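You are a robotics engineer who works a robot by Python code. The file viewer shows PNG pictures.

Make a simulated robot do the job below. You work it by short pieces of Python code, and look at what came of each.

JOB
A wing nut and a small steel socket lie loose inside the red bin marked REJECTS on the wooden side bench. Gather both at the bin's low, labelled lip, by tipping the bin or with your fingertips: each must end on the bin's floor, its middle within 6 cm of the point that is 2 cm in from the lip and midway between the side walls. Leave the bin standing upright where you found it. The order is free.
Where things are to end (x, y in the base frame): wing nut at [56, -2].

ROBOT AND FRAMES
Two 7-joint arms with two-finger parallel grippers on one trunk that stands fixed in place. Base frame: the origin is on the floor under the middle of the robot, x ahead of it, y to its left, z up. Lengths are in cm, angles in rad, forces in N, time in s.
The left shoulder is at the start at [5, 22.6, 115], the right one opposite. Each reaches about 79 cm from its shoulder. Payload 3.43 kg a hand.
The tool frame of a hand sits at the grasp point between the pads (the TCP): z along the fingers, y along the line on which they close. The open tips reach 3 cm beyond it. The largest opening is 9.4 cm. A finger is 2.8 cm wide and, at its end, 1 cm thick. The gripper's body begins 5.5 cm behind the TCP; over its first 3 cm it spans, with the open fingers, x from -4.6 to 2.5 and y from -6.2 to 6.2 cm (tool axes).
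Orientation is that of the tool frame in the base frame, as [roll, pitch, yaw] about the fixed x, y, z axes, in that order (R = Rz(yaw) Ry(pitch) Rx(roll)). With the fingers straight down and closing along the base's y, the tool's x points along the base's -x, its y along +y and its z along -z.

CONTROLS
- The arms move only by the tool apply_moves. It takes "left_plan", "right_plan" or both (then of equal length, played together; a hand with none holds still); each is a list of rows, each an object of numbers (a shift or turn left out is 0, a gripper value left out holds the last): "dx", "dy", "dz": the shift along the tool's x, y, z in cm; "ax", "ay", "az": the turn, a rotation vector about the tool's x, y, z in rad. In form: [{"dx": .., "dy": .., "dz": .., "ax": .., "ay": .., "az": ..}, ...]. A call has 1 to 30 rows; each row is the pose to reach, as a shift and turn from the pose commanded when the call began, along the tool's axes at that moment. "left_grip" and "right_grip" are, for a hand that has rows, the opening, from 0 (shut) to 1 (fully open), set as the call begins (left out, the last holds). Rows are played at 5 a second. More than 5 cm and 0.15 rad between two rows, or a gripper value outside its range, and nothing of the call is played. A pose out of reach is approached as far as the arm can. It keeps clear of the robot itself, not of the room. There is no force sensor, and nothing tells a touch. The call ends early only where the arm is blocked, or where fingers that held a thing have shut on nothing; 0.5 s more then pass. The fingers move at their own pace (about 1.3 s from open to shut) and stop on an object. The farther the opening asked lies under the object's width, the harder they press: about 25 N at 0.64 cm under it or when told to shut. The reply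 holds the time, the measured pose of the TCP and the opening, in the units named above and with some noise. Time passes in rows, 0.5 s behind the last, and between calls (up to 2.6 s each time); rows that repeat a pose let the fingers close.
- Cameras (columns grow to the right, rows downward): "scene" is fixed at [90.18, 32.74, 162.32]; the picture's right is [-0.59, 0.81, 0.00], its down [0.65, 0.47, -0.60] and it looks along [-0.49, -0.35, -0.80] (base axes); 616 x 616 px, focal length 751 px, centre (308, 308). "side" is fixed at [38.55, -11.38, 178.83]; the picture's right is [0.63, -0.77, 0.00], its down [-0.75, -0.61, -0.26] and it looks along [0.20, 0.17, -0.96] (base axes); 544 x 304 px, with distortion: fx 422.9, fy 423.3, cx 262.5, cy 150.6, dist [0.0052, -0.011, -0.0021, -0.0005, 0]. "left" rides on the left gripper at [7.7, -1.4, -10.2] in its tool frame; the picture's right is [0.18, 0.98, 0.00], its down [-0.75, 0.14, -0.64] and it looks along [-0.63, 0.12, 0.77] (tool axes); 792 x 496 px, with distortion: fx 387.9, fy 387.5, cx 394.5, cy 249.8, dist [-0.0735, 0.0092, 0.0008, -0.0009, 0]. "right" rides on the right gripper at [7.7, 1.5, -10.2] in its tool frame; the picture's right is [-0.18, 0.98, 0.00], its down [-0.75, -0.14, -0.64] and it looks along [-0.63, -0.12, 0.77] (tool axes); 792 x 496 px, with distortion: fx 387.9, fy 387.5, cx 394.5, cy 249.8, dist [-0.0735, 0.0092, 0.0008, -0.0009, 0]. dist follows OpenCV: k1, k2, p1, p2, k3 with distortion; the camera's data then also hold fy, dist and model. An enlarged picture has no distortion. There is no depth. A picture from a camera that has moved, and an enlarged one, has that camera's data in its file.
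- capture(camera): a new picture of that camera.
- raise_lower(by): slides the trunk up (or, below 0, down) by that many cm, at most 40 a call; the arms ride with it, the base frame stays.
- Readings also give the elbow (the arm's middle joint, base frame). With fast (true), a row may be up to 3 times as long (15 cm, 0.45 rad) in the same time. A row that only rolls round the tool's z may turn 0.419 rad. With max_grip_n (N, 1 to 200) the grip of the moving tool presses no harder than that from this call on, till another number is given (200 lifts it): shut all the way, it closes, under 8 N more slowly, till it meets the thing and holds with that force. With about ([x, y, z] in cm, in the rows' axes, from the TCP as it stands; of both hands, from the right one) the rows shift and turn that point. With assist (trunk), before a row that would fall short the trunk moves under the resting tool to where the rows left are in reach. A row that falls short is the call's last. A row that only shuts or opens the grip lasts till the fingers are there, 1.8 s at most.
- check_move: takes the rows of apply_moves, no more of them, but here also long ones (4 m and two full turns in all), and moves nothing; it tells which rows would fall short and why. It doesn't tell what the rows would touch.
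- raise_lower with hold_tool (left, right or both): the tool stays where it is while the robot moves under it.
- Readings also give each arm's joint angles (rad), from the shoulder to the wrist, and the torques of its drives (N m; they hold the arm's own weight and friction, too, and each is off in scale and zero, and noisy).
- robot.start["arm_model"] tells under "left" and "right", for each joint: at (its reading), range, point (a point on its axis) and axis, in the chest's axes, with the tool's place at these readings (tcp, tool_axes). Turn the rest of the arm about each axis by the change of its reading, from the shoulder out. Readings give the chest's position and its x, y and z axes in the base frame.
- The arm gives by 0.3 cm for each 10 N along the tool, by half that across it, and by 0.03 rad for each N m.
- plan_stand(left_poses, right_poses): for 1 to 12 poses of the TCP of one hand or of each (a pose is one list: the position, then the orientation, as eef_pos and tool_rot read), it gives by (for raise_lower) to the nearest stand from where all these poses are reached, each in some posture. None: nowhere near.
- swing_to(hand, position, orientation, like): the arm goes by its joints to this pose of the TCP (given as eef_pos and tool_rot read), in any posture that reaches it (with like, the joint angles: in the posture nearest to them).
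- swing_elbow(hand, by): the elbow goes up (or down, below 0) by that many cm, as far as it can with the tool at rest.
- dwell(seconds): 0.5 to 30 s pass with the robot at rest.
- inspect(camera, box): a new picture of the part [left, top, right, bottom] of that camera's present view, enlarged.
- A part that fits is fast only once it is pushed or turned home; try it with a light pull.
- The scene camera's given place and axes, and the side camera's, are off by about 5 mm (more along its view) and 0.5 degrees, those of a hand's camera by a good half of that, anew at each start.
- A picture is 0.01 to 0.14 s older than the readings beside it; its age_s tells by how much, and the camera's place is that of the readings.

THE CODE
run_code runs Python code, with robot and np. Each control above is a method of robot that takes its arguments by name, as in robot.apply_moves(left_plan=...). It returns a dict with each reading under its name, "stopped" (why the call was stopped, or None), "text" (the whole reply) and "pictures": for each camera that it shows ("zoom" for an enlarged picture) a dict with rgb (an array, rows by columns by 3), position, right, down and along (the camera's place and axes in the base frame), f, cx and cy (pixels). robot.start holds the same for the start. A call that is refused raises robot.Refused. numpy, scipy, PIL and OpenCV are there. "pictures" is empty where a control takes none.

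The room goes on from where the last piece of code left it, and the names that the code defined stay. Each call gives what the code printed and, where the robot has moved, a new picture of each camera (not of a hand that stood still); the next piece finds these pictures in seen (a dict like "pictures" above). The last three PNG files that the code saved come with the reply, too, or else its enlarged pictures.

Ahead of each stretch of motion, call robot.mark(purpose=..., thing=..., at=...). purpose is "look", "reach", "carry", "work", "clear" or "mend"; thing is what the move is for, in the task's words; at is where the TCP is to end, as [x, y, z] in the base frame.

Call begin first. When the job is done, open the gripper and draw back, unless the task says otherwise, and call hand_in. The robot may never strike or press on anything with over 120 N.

Request:
begin()

```text
The code runs in /workdir/runs/start0.
time_s: 0.0
left_eef_pos: [37.39, 16.55, 121.83]
left_tool_rot: [-3.141, -0.001, -3.141]
left_width: 9.39
left_joint angles: [2.274, 0.703, -1.613, 1.726, 2.183, -1.881, 1.11]
left_joint torques: [15.1, -1.76, 6.18, -1.58, 0.21, -0.01, 0.02]
left_elbow: [23.76, 40.68, 130.83]
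right_eef_pos: [43.14, -19.34, 114.45]
right_tool_rot: [3.14, 0.001, 3.138]
right_width: 9.38
right_joint angles: [1.833, 0.735, -1.312, 1.695, -1.304, 1.969, -2.1]
right_joint torques: [11.18, -0.81, 6.93, -1.3, -0.01, -0.08, 0.1]
right_elbow: [27.76, -41.31, 121.7]
trunk travel left (down, up): [-17.8, 8.9]
chest position: [0.01, -0.03, 115.03]
chest axes: [[1.0, 0.0, 0.0], [0.0, 1.0, 0.0], [0.0, 0.0, 1.0]]
at 0 s; pictures: scene, right, left, side
```

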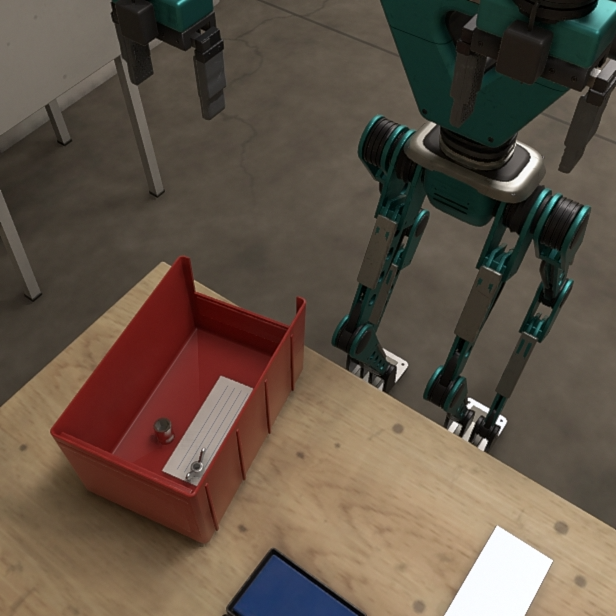

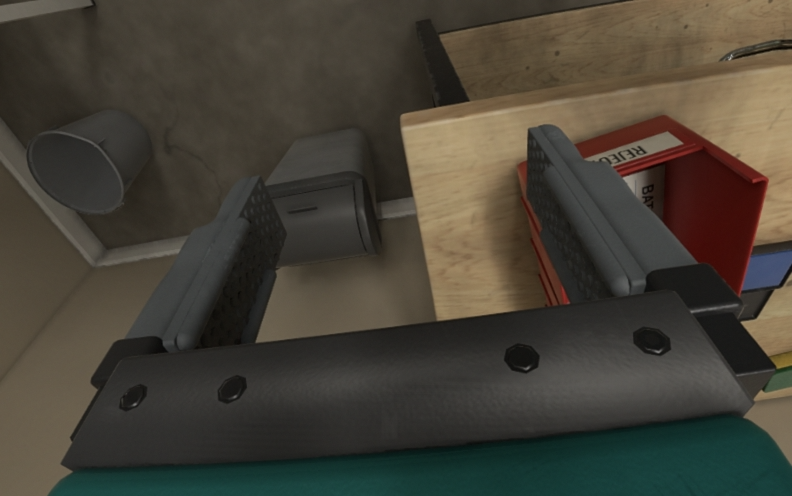

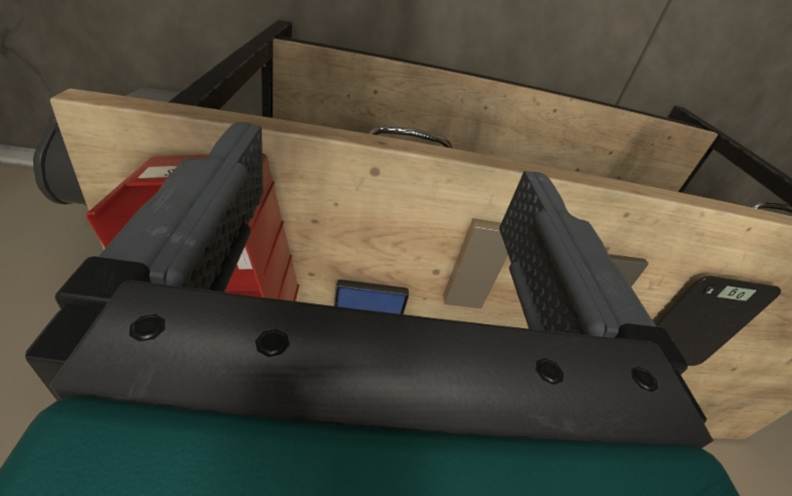

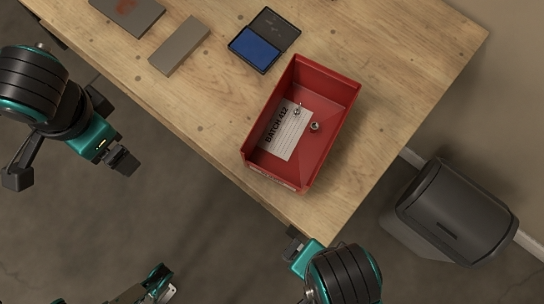

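```python
from PIL import Image
print(robot.start.keys())
print(robot.start['arm_model'])
for c,p in robot.start['pictures'].items():
    print(c,{k:v for k,v in p.items() if k!='rgb'})
Z1=robot.inspect(camera='scene',box=[30,240,330,560])['pictures']['zoom']
Z2=robot.inspect(camera='side',box=[220,40,380,200])['pictures']['zoom']
Z3=robot.inspect(camera='scene',box=[135,365,265,495])['pictures']['zoom']
for z in (Z1,Z2,Z3): print({k:v for k,v in z.items() if k!='rgb'},z['rgb'].shape)
```

```text
dict_keys(['stopped', 'text', 'time_s', 'left_eef_pos', 'left_tool_rot', 'left_width', 'left_joint angles', 'left_joint torques', 'left_elbow', 'right_eef_pos', 'right_tool_rot', 'right_width', 'right_joint angles', 'right_joint torques', 'right_elbow', 'trunk travel left (down, up)', 'chest position', 'chest axes', 'pictures', 'arm_model'])
{'left': {'at': [2.27486, 0.70354, -1.61216, 1.72648, 2.18376, -1.88146, 1.11055], 'range': [[-1.15192, 2.96706], [-0.40143, 2.56563], [-2.56563, 2.56563], [0.03491, 2.51327], [-2.86234, 2.86234], [-2.00713, 2.00713], [-3.00197, 3.00197]], 'point': [[5.0, 16.12, 0.0], [5.0, 22.56, 0.0], [10.3, 28.46, 4.5], [23.7, 40.69, 15.77], [28.98, 33.71, 19.74], [37.44, 16.65, 25.85], [37.44, 16.65, 20.35]], 'axis': [[0.0, -1.0, 0.0], [-0.6474, 0.0, 0.7622], [-0.5812, -0.6469, -0.4936], [0.6264, 0.0315, -0.7788], [-0.423, 0.853, -0.3057], [-0.8959, -0.4442, 0.0001], [0.0, 0.0, 1.0]], 'slides': [False, False, False, False, False, False, False], 'tcp': [37.44, 16.65, 6.85], 'tool_axes': [[-1.0, -0.0001, 0.0], [-0.0001, 1.0, 0.0], [0.0, 0.0, -1.0]]}, 'right': {'at': [1.83242, 0.73478, -1.31214, 1.69437, -1.30428, 1.96821, -2.09963], 'range': [[-1.15192, 2.96706], [-0.40143, 2.56563], [-2.56563, 2.56563], [0.03491, 2.51327], [-2.86234, 2.86234], [-2.00713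, 2.00713], [-3.00197, 3.00197]], 'point': [[5.0, -16.12, 0.0], [5.0, -22.56, 0.0], [11.53, -28.67, 1.75], [27.89, -41.49, 6.66], [33.85, -35.17, 10.79], [43.19, -19.29, 18.55], [43.19, -19.28, 13.05]], 'axis': [[0.0, -1.0, 0.0], [0.2587, 0.0, -0.966], [0.7167, -0.6704, 0.192], [-0.4157, -0.1897, 0.8895], [0.4673, 0.7945, 0.3878], [-0.8622, 0.5065, 0.0012], [-0.0006, 0.0013, -1.0]], 'slides': [False, False, False, False, False, False, False], 'tcp': [43.18, -19.26, -0.45], 'tool_axes': [[-1.0, 0.0023, 0.0006], [0.0023, 1.0, 0.0013], [-0.0006, 0.0013, -1.0]]}}
scene {'position': array([ 90.18,  32.74, 162.32]), 'right': array([-0.5857,  0.8105,  0.    ]), 'down': array([ 0.6457,  0.4666, -0.6044]), 'along': array([-0.4899, -0.354 , -0.7967]), 'f': 750.9, 'cx': 308.0, 'cy': 308.0, 'age_s': 0.12}
right {'position': array([ 35.34, -17.69, 124.79]), 'right': array([0.1876, 0.9823, 0.0018]), 'down': array([ 0.7522, -0.1448,  0.6428]), 'along': array([ 0.6316, -0.1192, -0.766 ]), 'f': 387.9, 'cx': 394.5, 'cy': 249.8, 'fy': 387.5, 'dist': array([-0.0735,  0.0092,  0.0008, -0.0009,  0.    ]), 'model': 'radial', 'age_s': 0.119}
left {'position': array([ 29.71,  15.17, 132.03]), 'right': array([-0.1838,  0.983 ,  0.0012]), 'down': array([0.7541, 0.1403, 0.6417]), 'along': array([ 0.6306,  0.1188, -0.767 ]), 'f': 387.9, 'cx': 394.5, 'cy': 249.8, 'fy': 387.5, 'dist': array([-0.0735,  0.0092,  0.0008, -0.0009,  0.    ]), 'model': 'radial', 'age_s': 0.123}
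side {'position': array([ 38.55, -11.38, 178.83]), 'right': array([ 0.6349, -0.7726,  0.    ]), 'down': array([-0.7454, -0.6125, -0.2632]), 'along': array([ 0.2033,  0.1671, -0.9648]), 'f': 422.9, 'cx': 262.5, 'cy': 150.6, 'fy': 423.3, 'dist': array([ 0.0052, -0.011 , -0.0021, -0.0005,  0.    ]), 'model': 'radial', 'age_s': 0.122}
{'position': array([ 90.18,  32.74, 162.32]), 'right': array([-0.5857,  0.8105,  0.    ]), 'down': array([ 0.6457,  0.4666, -0.6044]), 'along': array([-0.4899, -0.354 , -0.7967]), 'f': 1445.5, 'cx': 554.4, 'cy': 130.9, 'age_s': 0.12} (616, 616, 3)
{'position': array([ 38.55, -11.38, 178.83]), 'right': array([ 0.6349, -0.7726,  0.    ]), 'down': array([-0.7454, -0.6125, -0.2632]), 'along': array([ 0.2033,  0.1671, -0.9648]), 'f': 813.3, 'cx': 199.7, 'cy': 212.1, 'age_s': 0.122} (307, 544, 3)
{'position': array([ 90.18,  32.74, 162.32]), 'right': array([-0.5857,  0.8105,  0.    ]), 'down': array([ 0.6457,  0.4666, -0.6044]), 'along': array([-0.4899, -0.354 , -0.7967]), 'f': 3558.1, 'cx': 819.8, 'cy': -270.1, 'age_s': 0.12} (616, 616, 3)
at 0 s; pictures: 002_zoom.png, 003_zoom.png, 004_zoom.png
```

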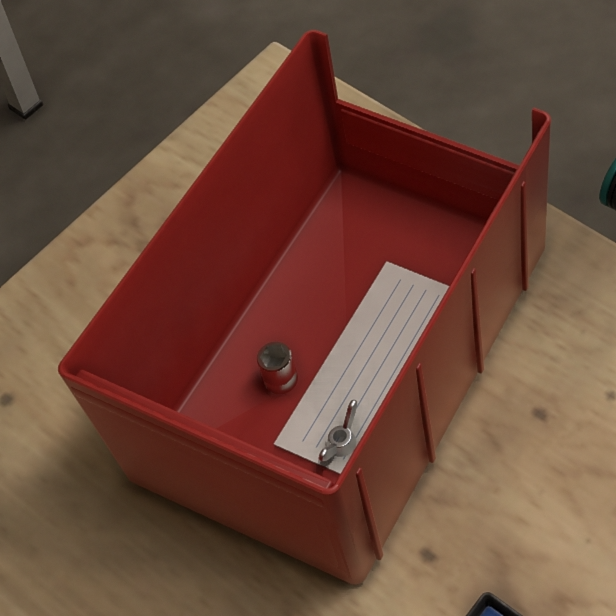

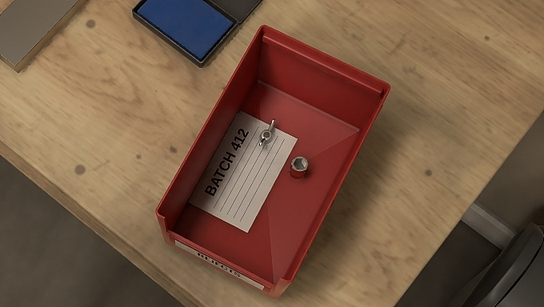

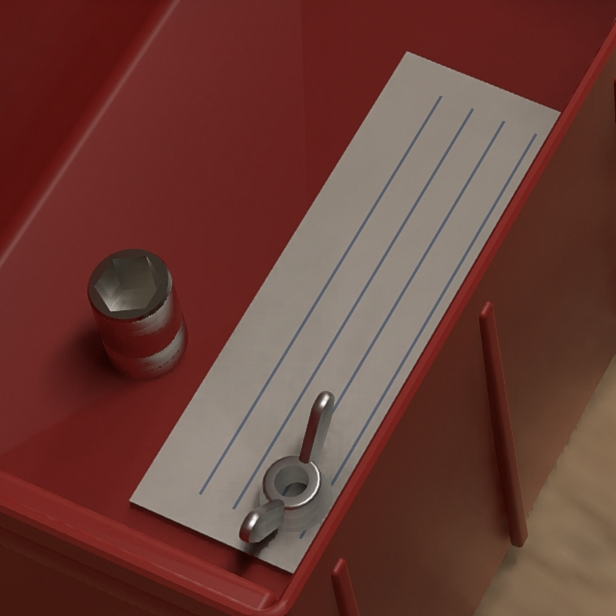

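```python
Z4=robot.inspect(camera='side',box=[255,90,345,140])['pictures']['zoom']
Z5=robot.inspect(camera='side',box=[230,140,330,196])['pictures']['zoom']
Z6=robot.inspect(camera='side',box=[275,48,375,104])['pictures']['zoom']
for z in (Z4,Z5,Z6): print({k:v for k,v in z.items() if k!='rgb'},z['rgb'].shape)
for i,z in enumerate((Z4,Z5,Z6)):
    im=Image.fromarray(z['rgb']); im.resize((im.width*2,im.height*2),Image.LANCZOS).save(f's{i}.png')
```

```text
{'position': array([ 38.55, -11.38, 178.83]), 'right': array([ 0.6349, -0.7726,  0.    ]), 'down': array([-0.7454, -0.6125, -0.2632]), 'along': array([ 0.2033,  0.1671, -0.9648]), 'f': 2557.3, 'cx': 45.3, 'cy': 368.3, 'age_s': 0.122} (307, 544, 3)
{'position': array([ 38.55, -11.38, 178.83]), 'right': array([ 0.6349, -0.7726,  0.    ]), 'down': array([-0.7454, -0.6125, -0.2632]), 'along': array([ 0.2033,  0.1671, -0.9648]), 'f': 2299.4, 'cx': 176.7, 'cy': 58.8, 'age_s': 0.122} (307, 544, 3)
{'position': array([ 38.55, -11.38, 178.83]), 'right': array([ 0.6349, -0.7726,  0.    ]), 'down': array([-0.7454, -0.6125, -0.2632]), 'along': array([ 0.2033,  0.1671, -0.9648]), 'f': 2301.4, 'cx': -68.2, 'cy': 558.2, 'age_s': 0.122} (307, 544, 3)
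at 0 s; pictures: s0.png, s1.png, s2.png
```

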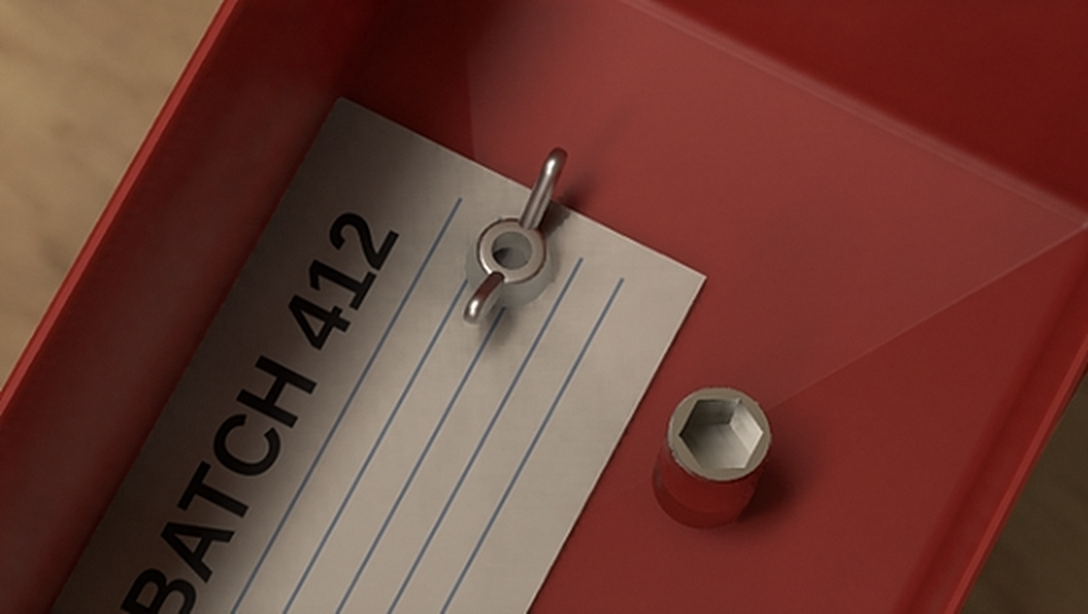

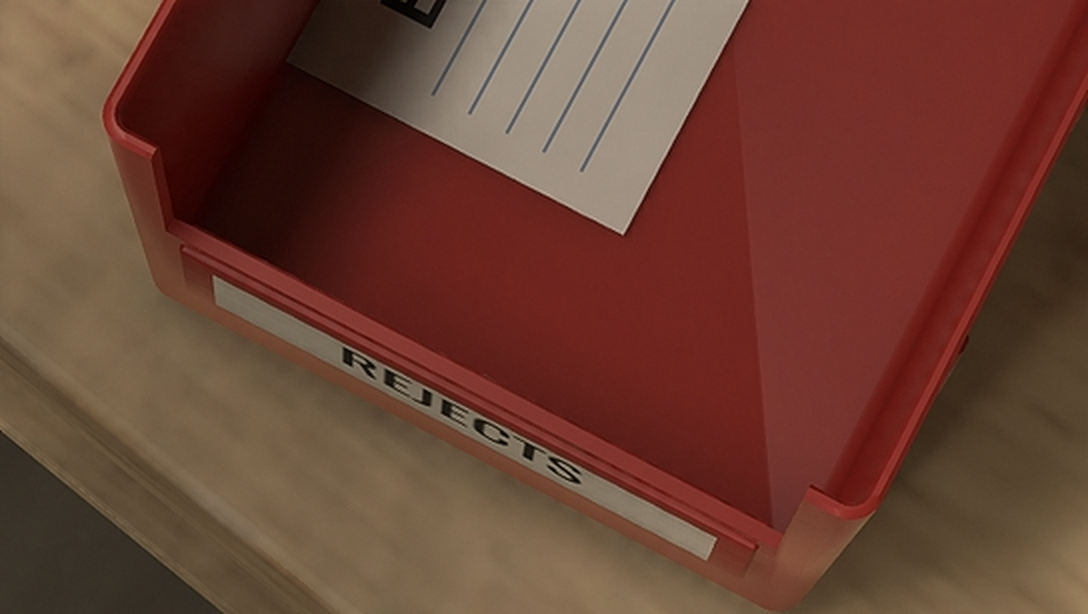

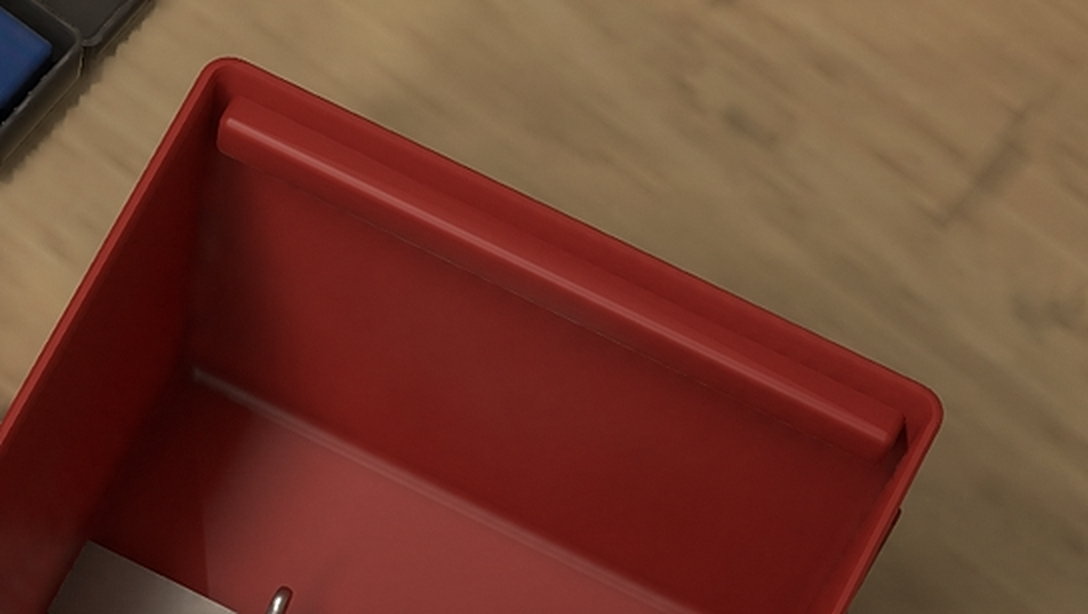

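```python
import cv2
np.set_printoptions(precision=2,suppress=True)
def ray(p,u,v):
    if 'dist' in p:
        K=np.array([[p['f'],0,p['cx']],[0,p.get('fy',p['f']),p['cy']],[0,0,1]])
        x,y=cv2.undistortPoints(np.array([[[u,v]]],float),K,np.array(p['dist']))[0,0]
    else: x,y=(u-p['cx'])/p['f'],(v-p['cy'])/p['f']
    d=x*np.array(p['right'])+y*np.array(p['down'])+np.array(p['along'])
    return np.array(p['position'],float),d/np.linalg.norm(d)
def tri(*obs):
    A=np.zeros((3,3));b=np.zeros(3);rs=[ray(*o) for o in obs]
    for o,d in rs:
        M=np.eye(3)-np.outer(d,d);A+=M;b+=M@o
    X=np.linalg.solve(A,b)
    return X,[round(float(np.linalg.norm(np.cross(X-o,d))),2) for o,d in rs]
def onz(p,u,v,z):
    o,d=ray(p,u,v);return o+d*(z-o[2])/d[2]
def proj(p,X):
    X=np.atleast_2d(np.array(X,float))-p['position']
    c=np.stack([X@p['right'],X@p['down'],X@p['along']],1)
    K=np.array([[p['f'],0,p['cx']],[0,p.get('fy',p['f']),p['cy']],[0,0,1]])
    return cv2.projectPoints(c,np.zeros(3),np.zeros(3),K,np.array(p.get('dist',np.zeros(5))))[0][:,0]
P={
'rimFR':((Z1,315,33),(Z5,866/2,512/2)),
'rimFL':((Z1,547,116),(Z5,108/2,125/2)),
'rimBR':((Z1,61,370),(Z6,938/2,402/2)),
'rimBL':((Z1,335,490),(Z6,215/2,62/2)),
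'cardFR':((Z3,407,52),(Z5,624/2,234/2)),
'cardBR':((Z3,130,503),(Z4,706/2,277/2)),
'socktop':((Z3,130,284),(Z4,719/2,434/2)),
'nuttop':((Z3,291,482),(Z4,511/2,249/2)),
'wingF':((Z3,325,397),(Z4,473/2,313/2)),
'wingB':((Z3,249,524),(Z4,558/2,155/2)),
'lipR':((Z1,337,101),(Z5,782/2,537/2)),
'notchL':((Z1,534,110),(Z5,156/2,150/2)),
'benchcorner':((Z1,275,42),(robot.start['pictures']['right'],402,116)),
}
T={}
for k,v in P.items():
    T[k],e=tri(*v);print(k,T[k],e)
```

```text
rimFR [ 55.01  -9.14 101.44] [0.01, 0.01]
rimFL [ 52.14   5.03 101.63] [0.22, 0.22]
rimBR [ 77.7   -4.62 101.61] [0.13, 0.13]
rimBL [ 74.69   9.72 101.68] [0.13, 0.13]
cardFR [59.04 -1.77 89.63] [0.18, 0.18]
cardBR [71.56  0.75 89.56] [0.17, 0.17]
socktop [68.37 -1.62 92.23] [0.18, 0.18]
nuttop [69.37  3.7  90.53] [0.19, 0.19]
wingF [67.66  3.33 91.39] [0.19, 0.19]
wingB [70.96  4.02 91.58] [0.15, 0.15]
lipR [54.96 -8.21 95.98] [0.16, 0.16]
notchL [ 52.27   4.17 101.63] [0.13, 0.13]
benchcorner [ 49.35 -19.74  88.06] [0.27, 0.27]
at 0 s; pictures: none, as the robot has not moved
```

```python
G1=robot.inspect(camera='scene',box=[430,0,616,186])['pictures']['zoom']
G2=robot.inspect(camera='scene',box=[100,0,240,140])['pictures']['zoom']
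G3=robot.inspect(camera='side',box=[0,90,180,200])['pictures']['zoom']
for z in (G1,G2,G3): print({k:v for k,v in z.items() if k in('f','cx','cy')},z['rgb'].shape)
```

```text
{'f': 2486.8, 'cx': -404.0, 'cy': 1020.0} (616, 616, 3)
{'f': 3303.9, 'cx': 915.2, 'cy': 1355.2} (616, 616, 3)
{'f': 1179.6, 'cx': 752.6, 'cy': 168.5} (307, 544, 3)
at 0 s; pictures: 008_zoom.png, 009_zoom.png, 010_zoom.png
```

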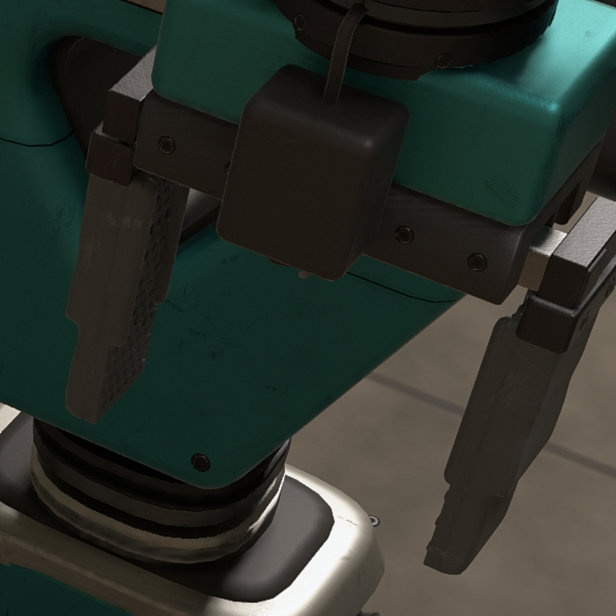

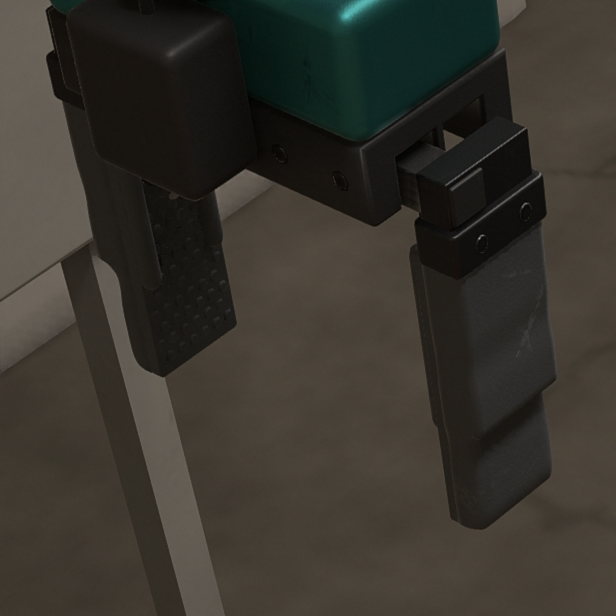

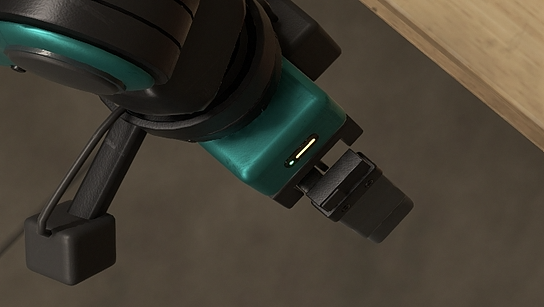

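```python
from scipy.spatial.transform import Rotation as Rot
S=robot.start
def pose(r,h): return np.array(r[h+'_eef_pos'],float),Rot.from_euler('xyz',r[h+'_tool_rot']).as_matrix()
def toolpt(p,u,v,h,ax,val,r=S):
    t,R=pose(r,h);o,d=ray(p,u,v);o=R.T@(o-t);d=R.T@d
    return o+d*(val-o[ax])/d[ax]
for n,uv,x in [('bar bottom +y',(502,303),-2.5),('bar bottom -y',(133,165),-2.5),('bar top +y',(524,228),-2.5),('teal top +y',(556,103),-2.5),('blk bot -y',(218,236),-4.6),('blk bot +y',(338,279),-4.6),('blk top +y',(372,140),-4.6),('blk top -y',(245,100),-4.6),('tip+y in',(424,566),-1.3),('tip+y out',(462,574),-1.3),('tip-y in',(95,421),-1.3),('tip-y out',(66,410),-1.3),('step -y',(67,316),-1.4)]:
    print('L',n,toolpt(G1,*uv,'left',0,x))
for n,uv,ax,x in [('bar bottom +y',(378,225),0,-2.5),('bar top +y',(362,145),0,-2.5),('bar top +y far',(505,48),0,2.5),('tip-y in near',(163,376),1,-4.7),('tip-y in far',(237,325),1,-4.7),('pad step near',(160,288),1,-4.7),('pad step far',(222,245),1,-4.7),('tip+y out near',(478,529),1,5.7),('tip+y out far',(551,480),1,5.7),('step out far',(556,380),1,6.2)]:
    print('R',n,toolpt(G2,*uv,'right',ax,x))
pr=S['pictures']['right']
for n,uv,ax,x in [('bar bot -y',(122,356),0,2.5),('bar bot +y',(678,291),0,2.5),('bar top -y',(62,463),0,2.5),('bar top+y',(752,405),0,2.5),('tip -y +x',(262,178),1,-4.7),('tip -y -x',(286,235),1,-4.7),('tip +y +x',(529,128),1,4.7),('tip +y -x',(527,195),1,4.7)]:
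    print('Rcam',n,toolpt(pr,*uv,'right',ax,x))
for n,uv,ax,x in [('cam a',(24,265),2,-10),('cam b',(73,286),2,-10),('cam c',(116,262),2,-10),('cam d',(25,220),2,-13),('cam e',(70,238),2,-13),('cam f',(114,217),2,-13)]:
    print('Lside',n,toolpt(G3,*uv,'left',ax,x))
```

```text
L bar bottom +y [-2.5   5.26 -5.3 ]
L bar bottom -y [-2.5  -4.17 -5.17]
L bar top +y [-2.5   5.17 -7.26]
L teal top +y [ -2.5    4.95 -10.25]
L blk bot -y [-4.6  -0.93 -5.72]
L blk bot +y [-4.6   2.06 -5.83]
L blk top +y [-4.6   1.95 -9.33]
L blk top -y [-4.6  -1.04 -9.17]
L tip+y in [-1.3   5.33  3.53]
L tip+y out [-1.3   6.31  3.28]
L tip-y in [-1.3  -4.31  3.45]
L tip-y out [-1.3 -5.2  3.5]
L step -y [-1.4  -5.62  0.54]
R bar bottom +y [-2.5   5.41 -5.19]
R bar top +y [-2.5   5.28 -7.09]
R bar top +y far [ 2.5   5.01 -6.81]
R tip-y in near [-1.09 -4.7   3.93]
R tip-y in far [ 1.63 -4.7   3.98]
R pad step near [-0.59 -4.7   1.62]
R pad step far [ 1.64 -4.7   1.62]
R tip+y out near [-0.96  5.7   3.94]
R tip+y out far [1.76 5.7  4.2 ]
R step out far [1.78 6.2  1.05]
Rcam bar bot -y [ 2.5  -4.89 -6.  ]
Rcam bar bot +y [ 2.5   5.46 -6.04]
Rcam bar top -y [ 2.5  -4.83 -8.09]
Rcam bar top+y [ 2.5   5.36 -8.07]
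Rcam tip -y +x [ 1.52 -4.7   2.7 ]
Rcam tip -y -x [-1.17 -4.7   2.54]
Rcam tip +y +x [2.71 4.7  0.51]
Rcam tip +y -x [0.36 4.7  0.53]
Lside cam a [ 10.75   0.38 -10.  ]
Lside cam b [ 10.08  -1.79 -10.  ]
Lside cam c [  8.31  -2.4  -10.  ]
Lside cam d [  8.8   -0.13 -13.  ]
Lside cam e [  8.19  -1.99 -13.  ]
Lside cam f [  6.57  -2.67 -13.  ]
at 0 s; pictures: none, as the robot has not moved
```

```python
H1=robot.inspect(camera='right',box=[100,160,400,360])['pictures']['zoom']
H2=robot.inspect(camera='right',box=[480,105,780,305])['pictures']['zoom']
for z in (H1,H2): print({k:v for k,v in z.items() if k!='rgb'},z['rgb'].shape)
AM=S['arm_model']['right']
def fk(q,am=AM,chest=np.array([0,0,115.0])):
    Tm=np.eye(4);pts=[]
    for i in range(7):
        a=np.array(am['axis'][i]);a/=np.linalg.norm(a);p=np.array(am['point'][i])
        pts.append(Tm[:3,:3]@p+Tm[:3,3]+chest)
        Rm=Rot.from_rotvec(a*(q[i]-am['at'][i])).as_matrix()
        M=np.eye(4);M[:3,:3]=Rm;M[:3,3]=p-Rm@p;Tm=Tm@M
    return Tm[:3,:3]@np.array(am['tcp'])+Tm[:3,3]+chest,Tm[:3,:3]@np.array(am['tool_axes']).T,np.array(pts)
for e in (0.035,0.2,0.3,0.4,0.5,0.6,0.8):
    q=list(AM['at']);q[3]=e;_,_,pts=fk(q);print(e,np.linalg.norm(pts[5]-pts[1]))
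import inspect as I
for m in ('apply_moves','check_move','plan_stand','mark'):
    try: print(m,I.signature(getattr(robot,m)),getattr(robot,m).__doc__)
    except Exception as ex: print(m,ex)
```

```text
{'position': array([ 35.34, -17.69, 124.79]), 'right': array([0.19, 0.98, 0.  ]), 'down': array([ 0.75, -0.14,  0.64]), 'along': array([ 0.63, -0.12, -0.77]), 'f': 921.3, 'cx': 755.7, 'cy': 224.0, 'age_s': 0.119} (498, 792, 3)
{'position': array([ 35.34, -17.69, 124.79]), 'right': array([0.19, 0.98, 0.  ]), 'down': array([ 0.75, -0.14,  0.64]), 'along': array([ 0.63, -0.12, -0.77]), 'f': 885.2, 'cx': -183.5, 'cy': 362.4, 'age_s': 0.119} (498, 792, 3)
0.035 59.83489475756113
0.2 59.875112949966436
0.3 59.70121833950334
0.4 59.378141794984934
0.5 58.90669149744365
0.6 58.288046813318324
0.8 56.615729254119636
apply_moves (**given) None
check_move (**given) None
plan_stand (**given) None
mark (**given) None
at 0 s; pictures: 011_zoom.png, 012_zoom.png
```

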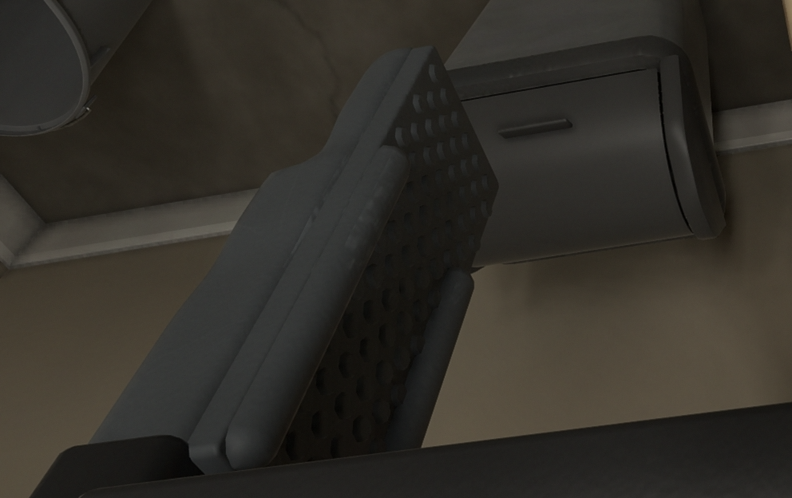

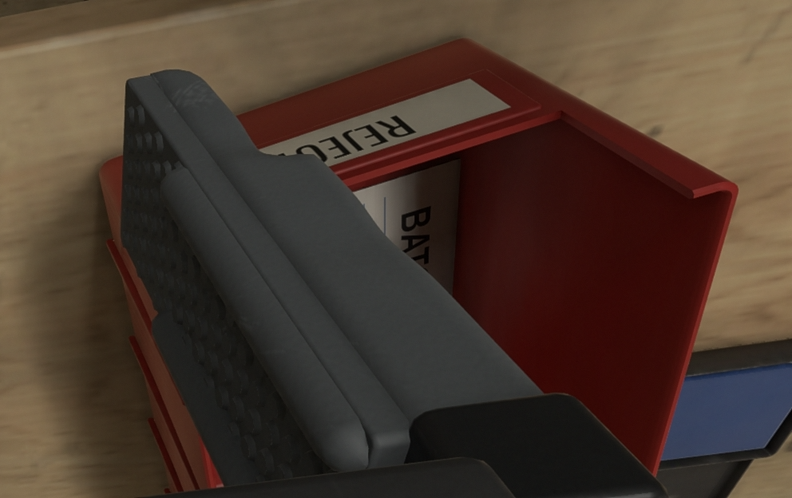

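```python
t0,R0=pose(S,'right')
print('cam in tool',R0.T@(H1['position']-t0),R0.T@H1['right'],R0.T@H1['down'],R0.T@H1['along'])
for p,X,uv in [(H1,(1.4,-4.7,3),(432,46)),(H1,(-1.4,-4.7,3),(499,185)),(H2,(1.4,4.7,3),(126,80)),(H2,(-1.4,4.7,3),(121,237))]:
    print(proj(p,t0+R0@np.array(X)),uv)
for k,o in {'notchL':(H2,695,196),'rimFL':(H2,737,188)}.items():
    print(k,proj(H2,T[k]),o[1:],tri(*P[k],o),tri(P[k][0],o),tri(P[k][1],o))
print('lipL',tri((H2,561,116),(Z5,172/2,222/2)))
print('cardFL',onz(Z5,287/2,62/2,89.6), 'cardBL',onz(Z4,340/2,97/2,89.6))
print('bottomFL',tri((H2,463,39),(Z5,158/2,293/2)))
```

```text
cam in tool [  7.8    1.64 -10.35] [-0.18  0.98 -0.  ] [-0.75 -0.14 -0.64] [-0.63 -0.12  0.77]
[[445.59  48.57]] (432, 46)
[[506.54 182.85]] (499, 185)
[[83.   95.96]] (126, 80)
[[ 82.06 245.16]] (121, 237)
notchL [[659.66 180.21]] (695, 196) (array([ 52.38,   4.34, 102.24]), [0.31, 0.35, 0.33]) (array([ 52.63,   4.54, 102.33]), [0.21, 0.21]) (array([ 51.94,   3.98, 103.07]), [0.0, 0.0])
rimFL [[694.52 171.23]] (737, 188) (array([ 52.25,   5.23, 102.33]), [0.42, 0.4, 0.38]) (array([ 52.55,   5.42, 102.44]), [0.3, 0.3]) (array([ 51.74,   4.85, 103.23]), [0.02, 0.02])
lipL (array([52.11,  3.99, 97.45]), [0.04, 0.04])
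cardFL [57.4   5.85 89.6 ] cardBL [69.91  8.35 89.6 ]
bottomFL (array([52.  ,  4.48, 90.87]), [0.12, 0.12])
at 0 s; pictures: none, as the robot has not moved
```

```python
from scipy.spatial.transform import Slerp
from scipy.interpolate import CubicSpline, PchipInterpolator
BIN=dict(O=np.array([53.5,-2.05,89.6]),yaw=np.radians(11.5),L=23.4,W=14.9,H=12.1,lip=6.5)
def Rb(): return Rot.from_euler('z',BIN['yaw']).as_matrix()
def b2w(p): return BIN['O']+np.array(p,float)@Rb().T
def w2b(p): return (np.array(p,float)-BIN['O'])@Rb()
RD=np.diag([-1.,1,-1]); E=np.array([1.4,0,3.0])
def mk(u,v,h,pitch,roll,yaw,ref=E):
    R=Rb()@Rot.from_euler('z',yaw,degrees=True).as_matrix()@Rot.from_euler('x',roll,degrees=True).as_matrix()@Rot.from_euler('y',-pitch,degrees=True).as_matrix()@RD
    return b2w([u,v,h])-R@ref,R
def unmk(t,R,ref=E):
    y,x,z=Rot.from_matrix(Rb().T@R@RD.T).as_euler('yxz',degrees=True)
    return np.r_[w2b(t+R@ref),-y,x,z]
def boxpts(lo,hi,n=7):
    g=np.stack(np.meshgrid(*[np.linspace(a,b,n) for a,b in zip(lo,hi)]),-1).reshape(-1,3);return g
def cyl(r,z0,z1):
    a=np.linspace(0,2*np.pi,24);return np.array([[r*np.cos(x),r*np.sin(x),z] for x in a for z in np.linspace(z0,z1,6)])
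def hand(g):
    return {'tips':boxpts((-1.4,-g/2-1,0),(1.4,g/2+1,3)),'fing':boxpts((-1.5,-g/2-1.6,-5.5),(1.5,g/2+1.6,0)),
     'body':boxpts((-2.5,-5,-11),(2.5,5,-5.5),11),'blk':boxpts((-4.6,-1.6,-9.8),(-2.5,1.6,-5.8)),
     'cam':boxpts((6.6,-0.5,-13.4),(10.8,3.6,-9.1)),'brk':boxpts((3,0,-16),(9,2.5,-11.5)),'fl':cyl(4,-14,-11),'wr':cyl(5.3,-24,-14)}
def binboxes():
    L,W,H,l=BIN['L'],BIN['W']/2,BIN['H'],BIN['lip']
    return {'wl':((0,W-.3,0),(L,W,H)),'wr':((0,-W,0),(L,-W+.3,H)),'back':((L-.3,-W,0),(L,W,H)),'ledge':((L-1.2,-W,H-2.2),(L,W,H)),
     'lip':((-.3,-W,0),(.4,W,l)),'fl':((0,W-1.15,0),(.3,W,H)),'fr':((0,-W,0),(.3,-W+1.15,H))}
def clear(t,R,g=1.2):
    best=(99,);fl=99
    for n,p in hand(g).items():
        q=w2b(t+p@R.T);fl=min(fl,q[:,2].min())
        for m,(lo,hi) in binboxes().items():
            d=np.linalg.norm(np.maximum(0,np.maximum(np.array(lo)-q,q-np.array(hi))),axis=1).min()
            if d<best[0]: best=(round(float(d),2),n,m)
    return best,round(float(fl),2)
CMD=[t0.copy(),R0.copy()]
def rows(poses,frm=None):
    t,R=frm or CMD;out=[]
    for p,Q in poses:
        d=R.T@(p-t);a=Rot.from_matrix(R.T@Q).as_rotvec()
        out.append(dict(zip(('dx','dy','dz','ax','ay','az'),map(float,np.r_[d,a]))))
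    return out
def wdist(t,R): return round(float(np.linalg.norm(t-19*R[:,2]-np.array([5,-22.56,115]))),1)
W=[(9,-1.5,14,20,-4,0),(16.5,-2.5,5,32,-10,-4),(17.1,-2.7,1.25,35,-10,-4),(10,-2.6,1.1,20,-10,-2),(3.9,-2.5,1.0,8,-10,0),
   (8,0,4,14,0,0),(17.3,2.5,3.5,36,7,8),(18,2.55,.5,38,7,8),(11,1.6,.5,22,4,6),(3.3,.6,.5,8,0,5)]
for w in W:
    ps=mk(*w);print(w,ps[0],wdist(*ps),clear(*ps))
r=robot.check_move(right_plan=rows([mk(*w) for w in W]));print(r['text'])
```

```text
(9, -1.5, 14, 20, -4, 0) [ 62.86  -1.44 106.89] 56.2 ((4.53, 'tips', 'wr'), 13.89)
(16.5, -2.5, 5, 32, -10, -4) [69.69 -0.7  97.84] 59.2 ((1.3, 'body', 'wr'), 4.72)
(17.1, -2.7, 1.25, 35, -10, -4) [70.15 -0.8  94.06] 59.0 ((1.04, 'body', 'wr'), 0.97)
(10, -2.6, 1.1, 20, -10, -2) [64.01 -1.99 93.95] 56.9 ((1.09, 'body', 'wr'), 0.82)
(3.9, -2.5, 1.0, 8, -10, 0) [58.66 -2.99 93.72] 55.2 ((1.16, 'body', 'wr'), 0.72)
(8, 0, 4, 14, 0, 0) [61.96 -0.33 96.85] 56.6 ((2.15, 'body', 'wr'), 4.0)
(17.3, 2.5, 3.5, 36, 7, 8) [69.49  3.26 96.33] 58.4 ((1.18, 'body', 'wl'), 3.31)
(18, 2.55, 0.5, 38, 7, 8) [70.06  3.42 93.3 ] 58.7 ((0.85, 'cam', 'lip'), 0.31)
(11, 1.6, 0.5, 22, 4, 6) [64.2   1.54 93.4 ] 56.9 ((1.19, 'body', 'wl'), 0.39)
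(3.3, 0.6, 0.5, 8, 0, 5) [57.54 -0.53 93.27] 54.4 ((0.94, 'body', 'fl'), 0.5)
every row is in reach
at 0 s; pictures: scene, side
```

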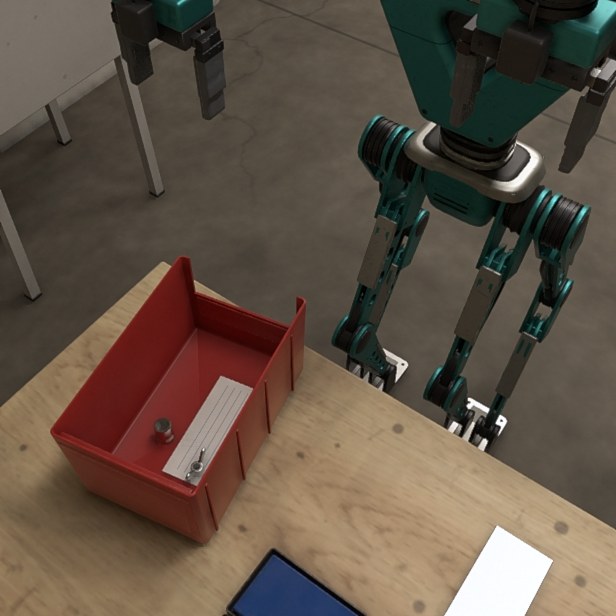

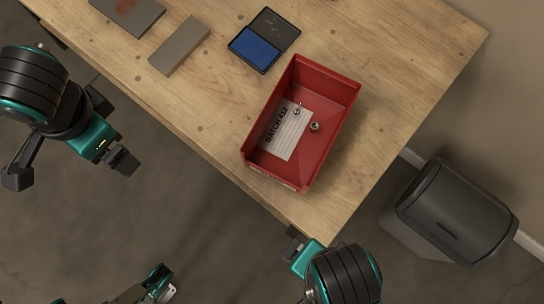

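```python
def ease(n):
    s=np.arange(1,n+1)/n;return 0.5-0.5*np.cos(np.pi*s)
def path(ws,n,ref=E):
    ws=np.array([unmk(*CMD,ref)]+[list(w) for w in ws],float)
    d=np.r_[0,np.cumsum(np.linalg.norm(np.diff(ws[:,:3],axis=0),axis=1)+1e-3)];d/=d[-1]
    f=PchipInterpolator(d,ws)
    return [mk(*f(s),ref=ref) for s in ease(n)]
def report(ps,g=1.2):
    for p in ps: print(unmk(*p),wdist(*p),clear(*p,g))
LOG=[]
def go(ps,**kw):
    r=robot.apply_moves(right_plan=rows(ps),**kw);LOG.append(r)
    CMD[0],CMD[1]=ps[-1][0].copy(),ps[-1][1].copy()
    print(r['stopped']);print(r['text']);print('cmd',unmk(*CMD),'\nmeas',unmk(*pose(r,'right')))
    return r
ps=path([(2,-5.5,18,14,-3,-4),(10.5,-1.8,13.5,24,-6,-1)],12)
report(ps,4)
assert min(clear(*p,4)[0][0] for p in ps)>2
robot.mark(purpose='reach',thing='small steel socket',at=[float(x) for x in ps[-1][0]])
rA=go(ps,right_grip=1.0/9.4)
```

```text
[-14.51 -14.32  21.83   0.34   0.05 -11.47] 42.7 ((15.49, 'tips', 'fr'), 21.82)
[-13.19 -13.54  21.73   1.18  -0.07 -10.8 ] 43.6 ((14.31, 'tips', 'fr'), 21.72)
[-11.09 -12.33  21.47   2.63  -0.33  -9.76] 44.8 ((12.53, 'tips', 'fr'), 21.45)
[ -8.38 -10.82  20.98   4.67  -0.74  -8.47] 46.4 ((10.48, 'tips', 'fr'), 20.95)
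[-5.26 -9.14 20.24  7.24 -1.33 -7.04] 48.1 ((8.69, 'tips', 'fr'), 20.17)
[-1.95 -7.43 19.28 10.21 -2.05 -5.6 ] 50.0 ((7.35, 'tips', 'fr'), 19.17)
[ 1.34 -5.82 18.22 13.35 -2.83 -4.26] 51.8 ((6.18, 'tips', 'wr'), 18.07)
[ 4.36 -4.41 17.04 16.48 -3.68 -3.1 ] 53.4 ((5.13, 'tips', 'wr'), 16.85)
[ 6.92 -3.28 15.7  19.47 -4.57 -2.18] 54.6 ((3.94, 'tips', 'wr'), 15.46)
[ 8.87 -2.46 14.53 21.89 -5.33 -1.53] 55.5 ((3.2, 'tips', 'wr'), 14.25)
[10.09 -1.97 13.76 23.46 -5.83 -1.13] 56.0 ((2.95, 'tips', 'wr'), 13.46)
[10.5 -1.8 13.5 24.  -6.  -1. ] 56.2 ((2.92, 'tips', 'wr'), 13.19)
None
time_s: 2.9
left_eef_pos: [37.39, 16.54, 121.83]
left_tool_rot: [-3.141, -0.001, -3.141]
left_width: 9.39
left_joint angles: [2.274, 0.703, -1.613, 1.728, 2.183, -1.881, 1.11]
left_joint torques: [14.86, -1.39, 6.26, -1.46, 0.21, -0.03, 0.02]
left_elbow: [23.76, 40.68, 130.83]
right_eef_pos: [64.05, -1.42, 106.41]
right_tool_rot: [-3.027, 0.413, -2.917]
right_width: 1.01
right_joint angles: [1.778, 0.01, -1.662, 0.829, -1.684, 1.372, -2.506]
right_joint torques: [15.44, 1.25, 5.28, -0.62, -0.32, -0.33, 0.14]
right_elbow: [34.75, -20.69, 120.91]
right joints allow a turn about the tool's z of: [5.585, -0.349]
trunk travel left (down, up): [-17.8, 8.9]
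chest position: [0.01, -0.04, 115.04]
chest axes: [[1.0, 0.0, 0.0], [0.0, 1.0, 0.0001], [0.0, -0.0001, 1.0]]
cmd [10.5 -1.8 13.5 24.  -6.  -1. ] 
meas [10.39 -1.83 13.52 23.8  -6.01 -1.28]
at 3 s; pictures: scene, right, side
```

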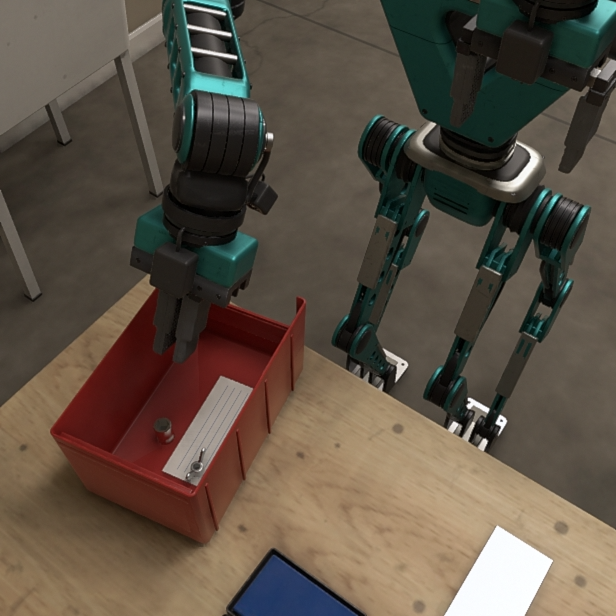

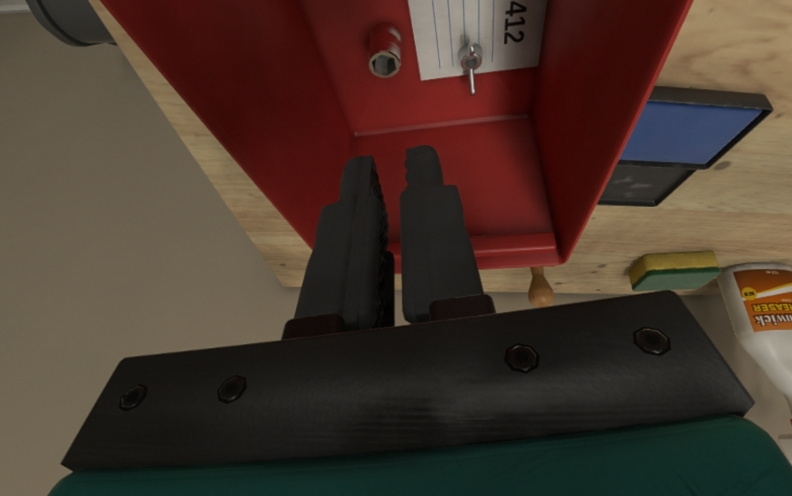

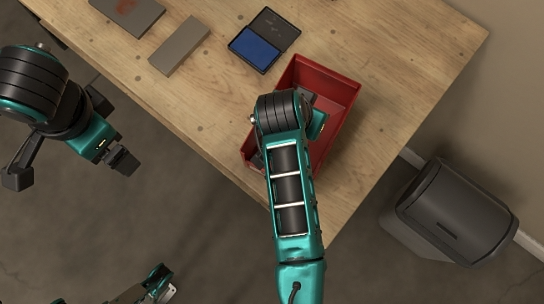

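```python
A0=seen['right']
A1=robot.inspect(camera='right',box=[350,5,550,130])['pictures']['zoom']
A2=robot.inspect(camera='right',box=[310,115,590,290])['pictures']['zoom']
A3=robot.inspect(camera='scene',box=[115,200,285,370])['pictures']['zoom']
for z in (A0,A1,A2,A3): print({k:v for k,v in z.items() if k!='rgb'},z['rgb'].shape)
def show(z,name,s=1.5,g=0.7):
    im=Image.fromarray((255*(z['rgb']/255.)**g).astype(np.uint8));im.resize((int(im.width*s),int(im.height*s)),Image.LANCZOS).save(name)
show(A1,'a1.png',1);show(A2,'a2.png',1);show(A3,'a3.png',1)
```

```text
{'position': array([ 52.56,  -1.27, 112.48]), 'right': array([-0.01,  1.  , -0.03]), 'down': array([0.43, 0.03, 0.9 ]), 'along': array([ 0.9 , -0.  , -0.43]), 'f': 387.9, 'cx': 394.5, 'cy': 249.8, 'fy': 387.5, 'dist': array([-0.07,  0.01,  0.  , -0.  ,  0.  ]), 'model': 'radial', 'age_s': 0.123} (496, 792, 3)
{'position': array([ 52.56,  -1.27, 112.48]), 'right': array([-0.01,  1.  , -0.03]), 'down': array([0.43, 0.03, 0.9 ]), 'along': array([ 0.9 , -0.  , -0.43]), 'f': 1427.1, 'cx': 180.7, 'cy': 943.0, 'age_s': 0.123} (498, 792, 3)
{'position': array([ 52.56,  -1.27, 112.48]), 'right': array([-0.01,  1.  , -0.03]), 'down': array([0.43, 0.03, 0.9 ]), 'along': array([ 0.9 , -0.  , -0.43]), 'f': 1070.0, 'cx': 235.9, 'cy': 384.4, 'age_s': 0.123} (498, 792, 3)
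{'position': array([ 90.18,  32.74, 162.32]), 'right': array([-0.59,  0.81,  0.  ]), 'down': array([ 0.65,  0.47, -0.6 ]), 'along': array([-0.49, -0.35, -0.8 ]), 'f': 2720.9, 'cx': 699.3, 'cy': 391.3, 'age_s': 0.124} (616, 616, 3)
at 3 s; pictures: a1.png, a2.png, a3.png
```

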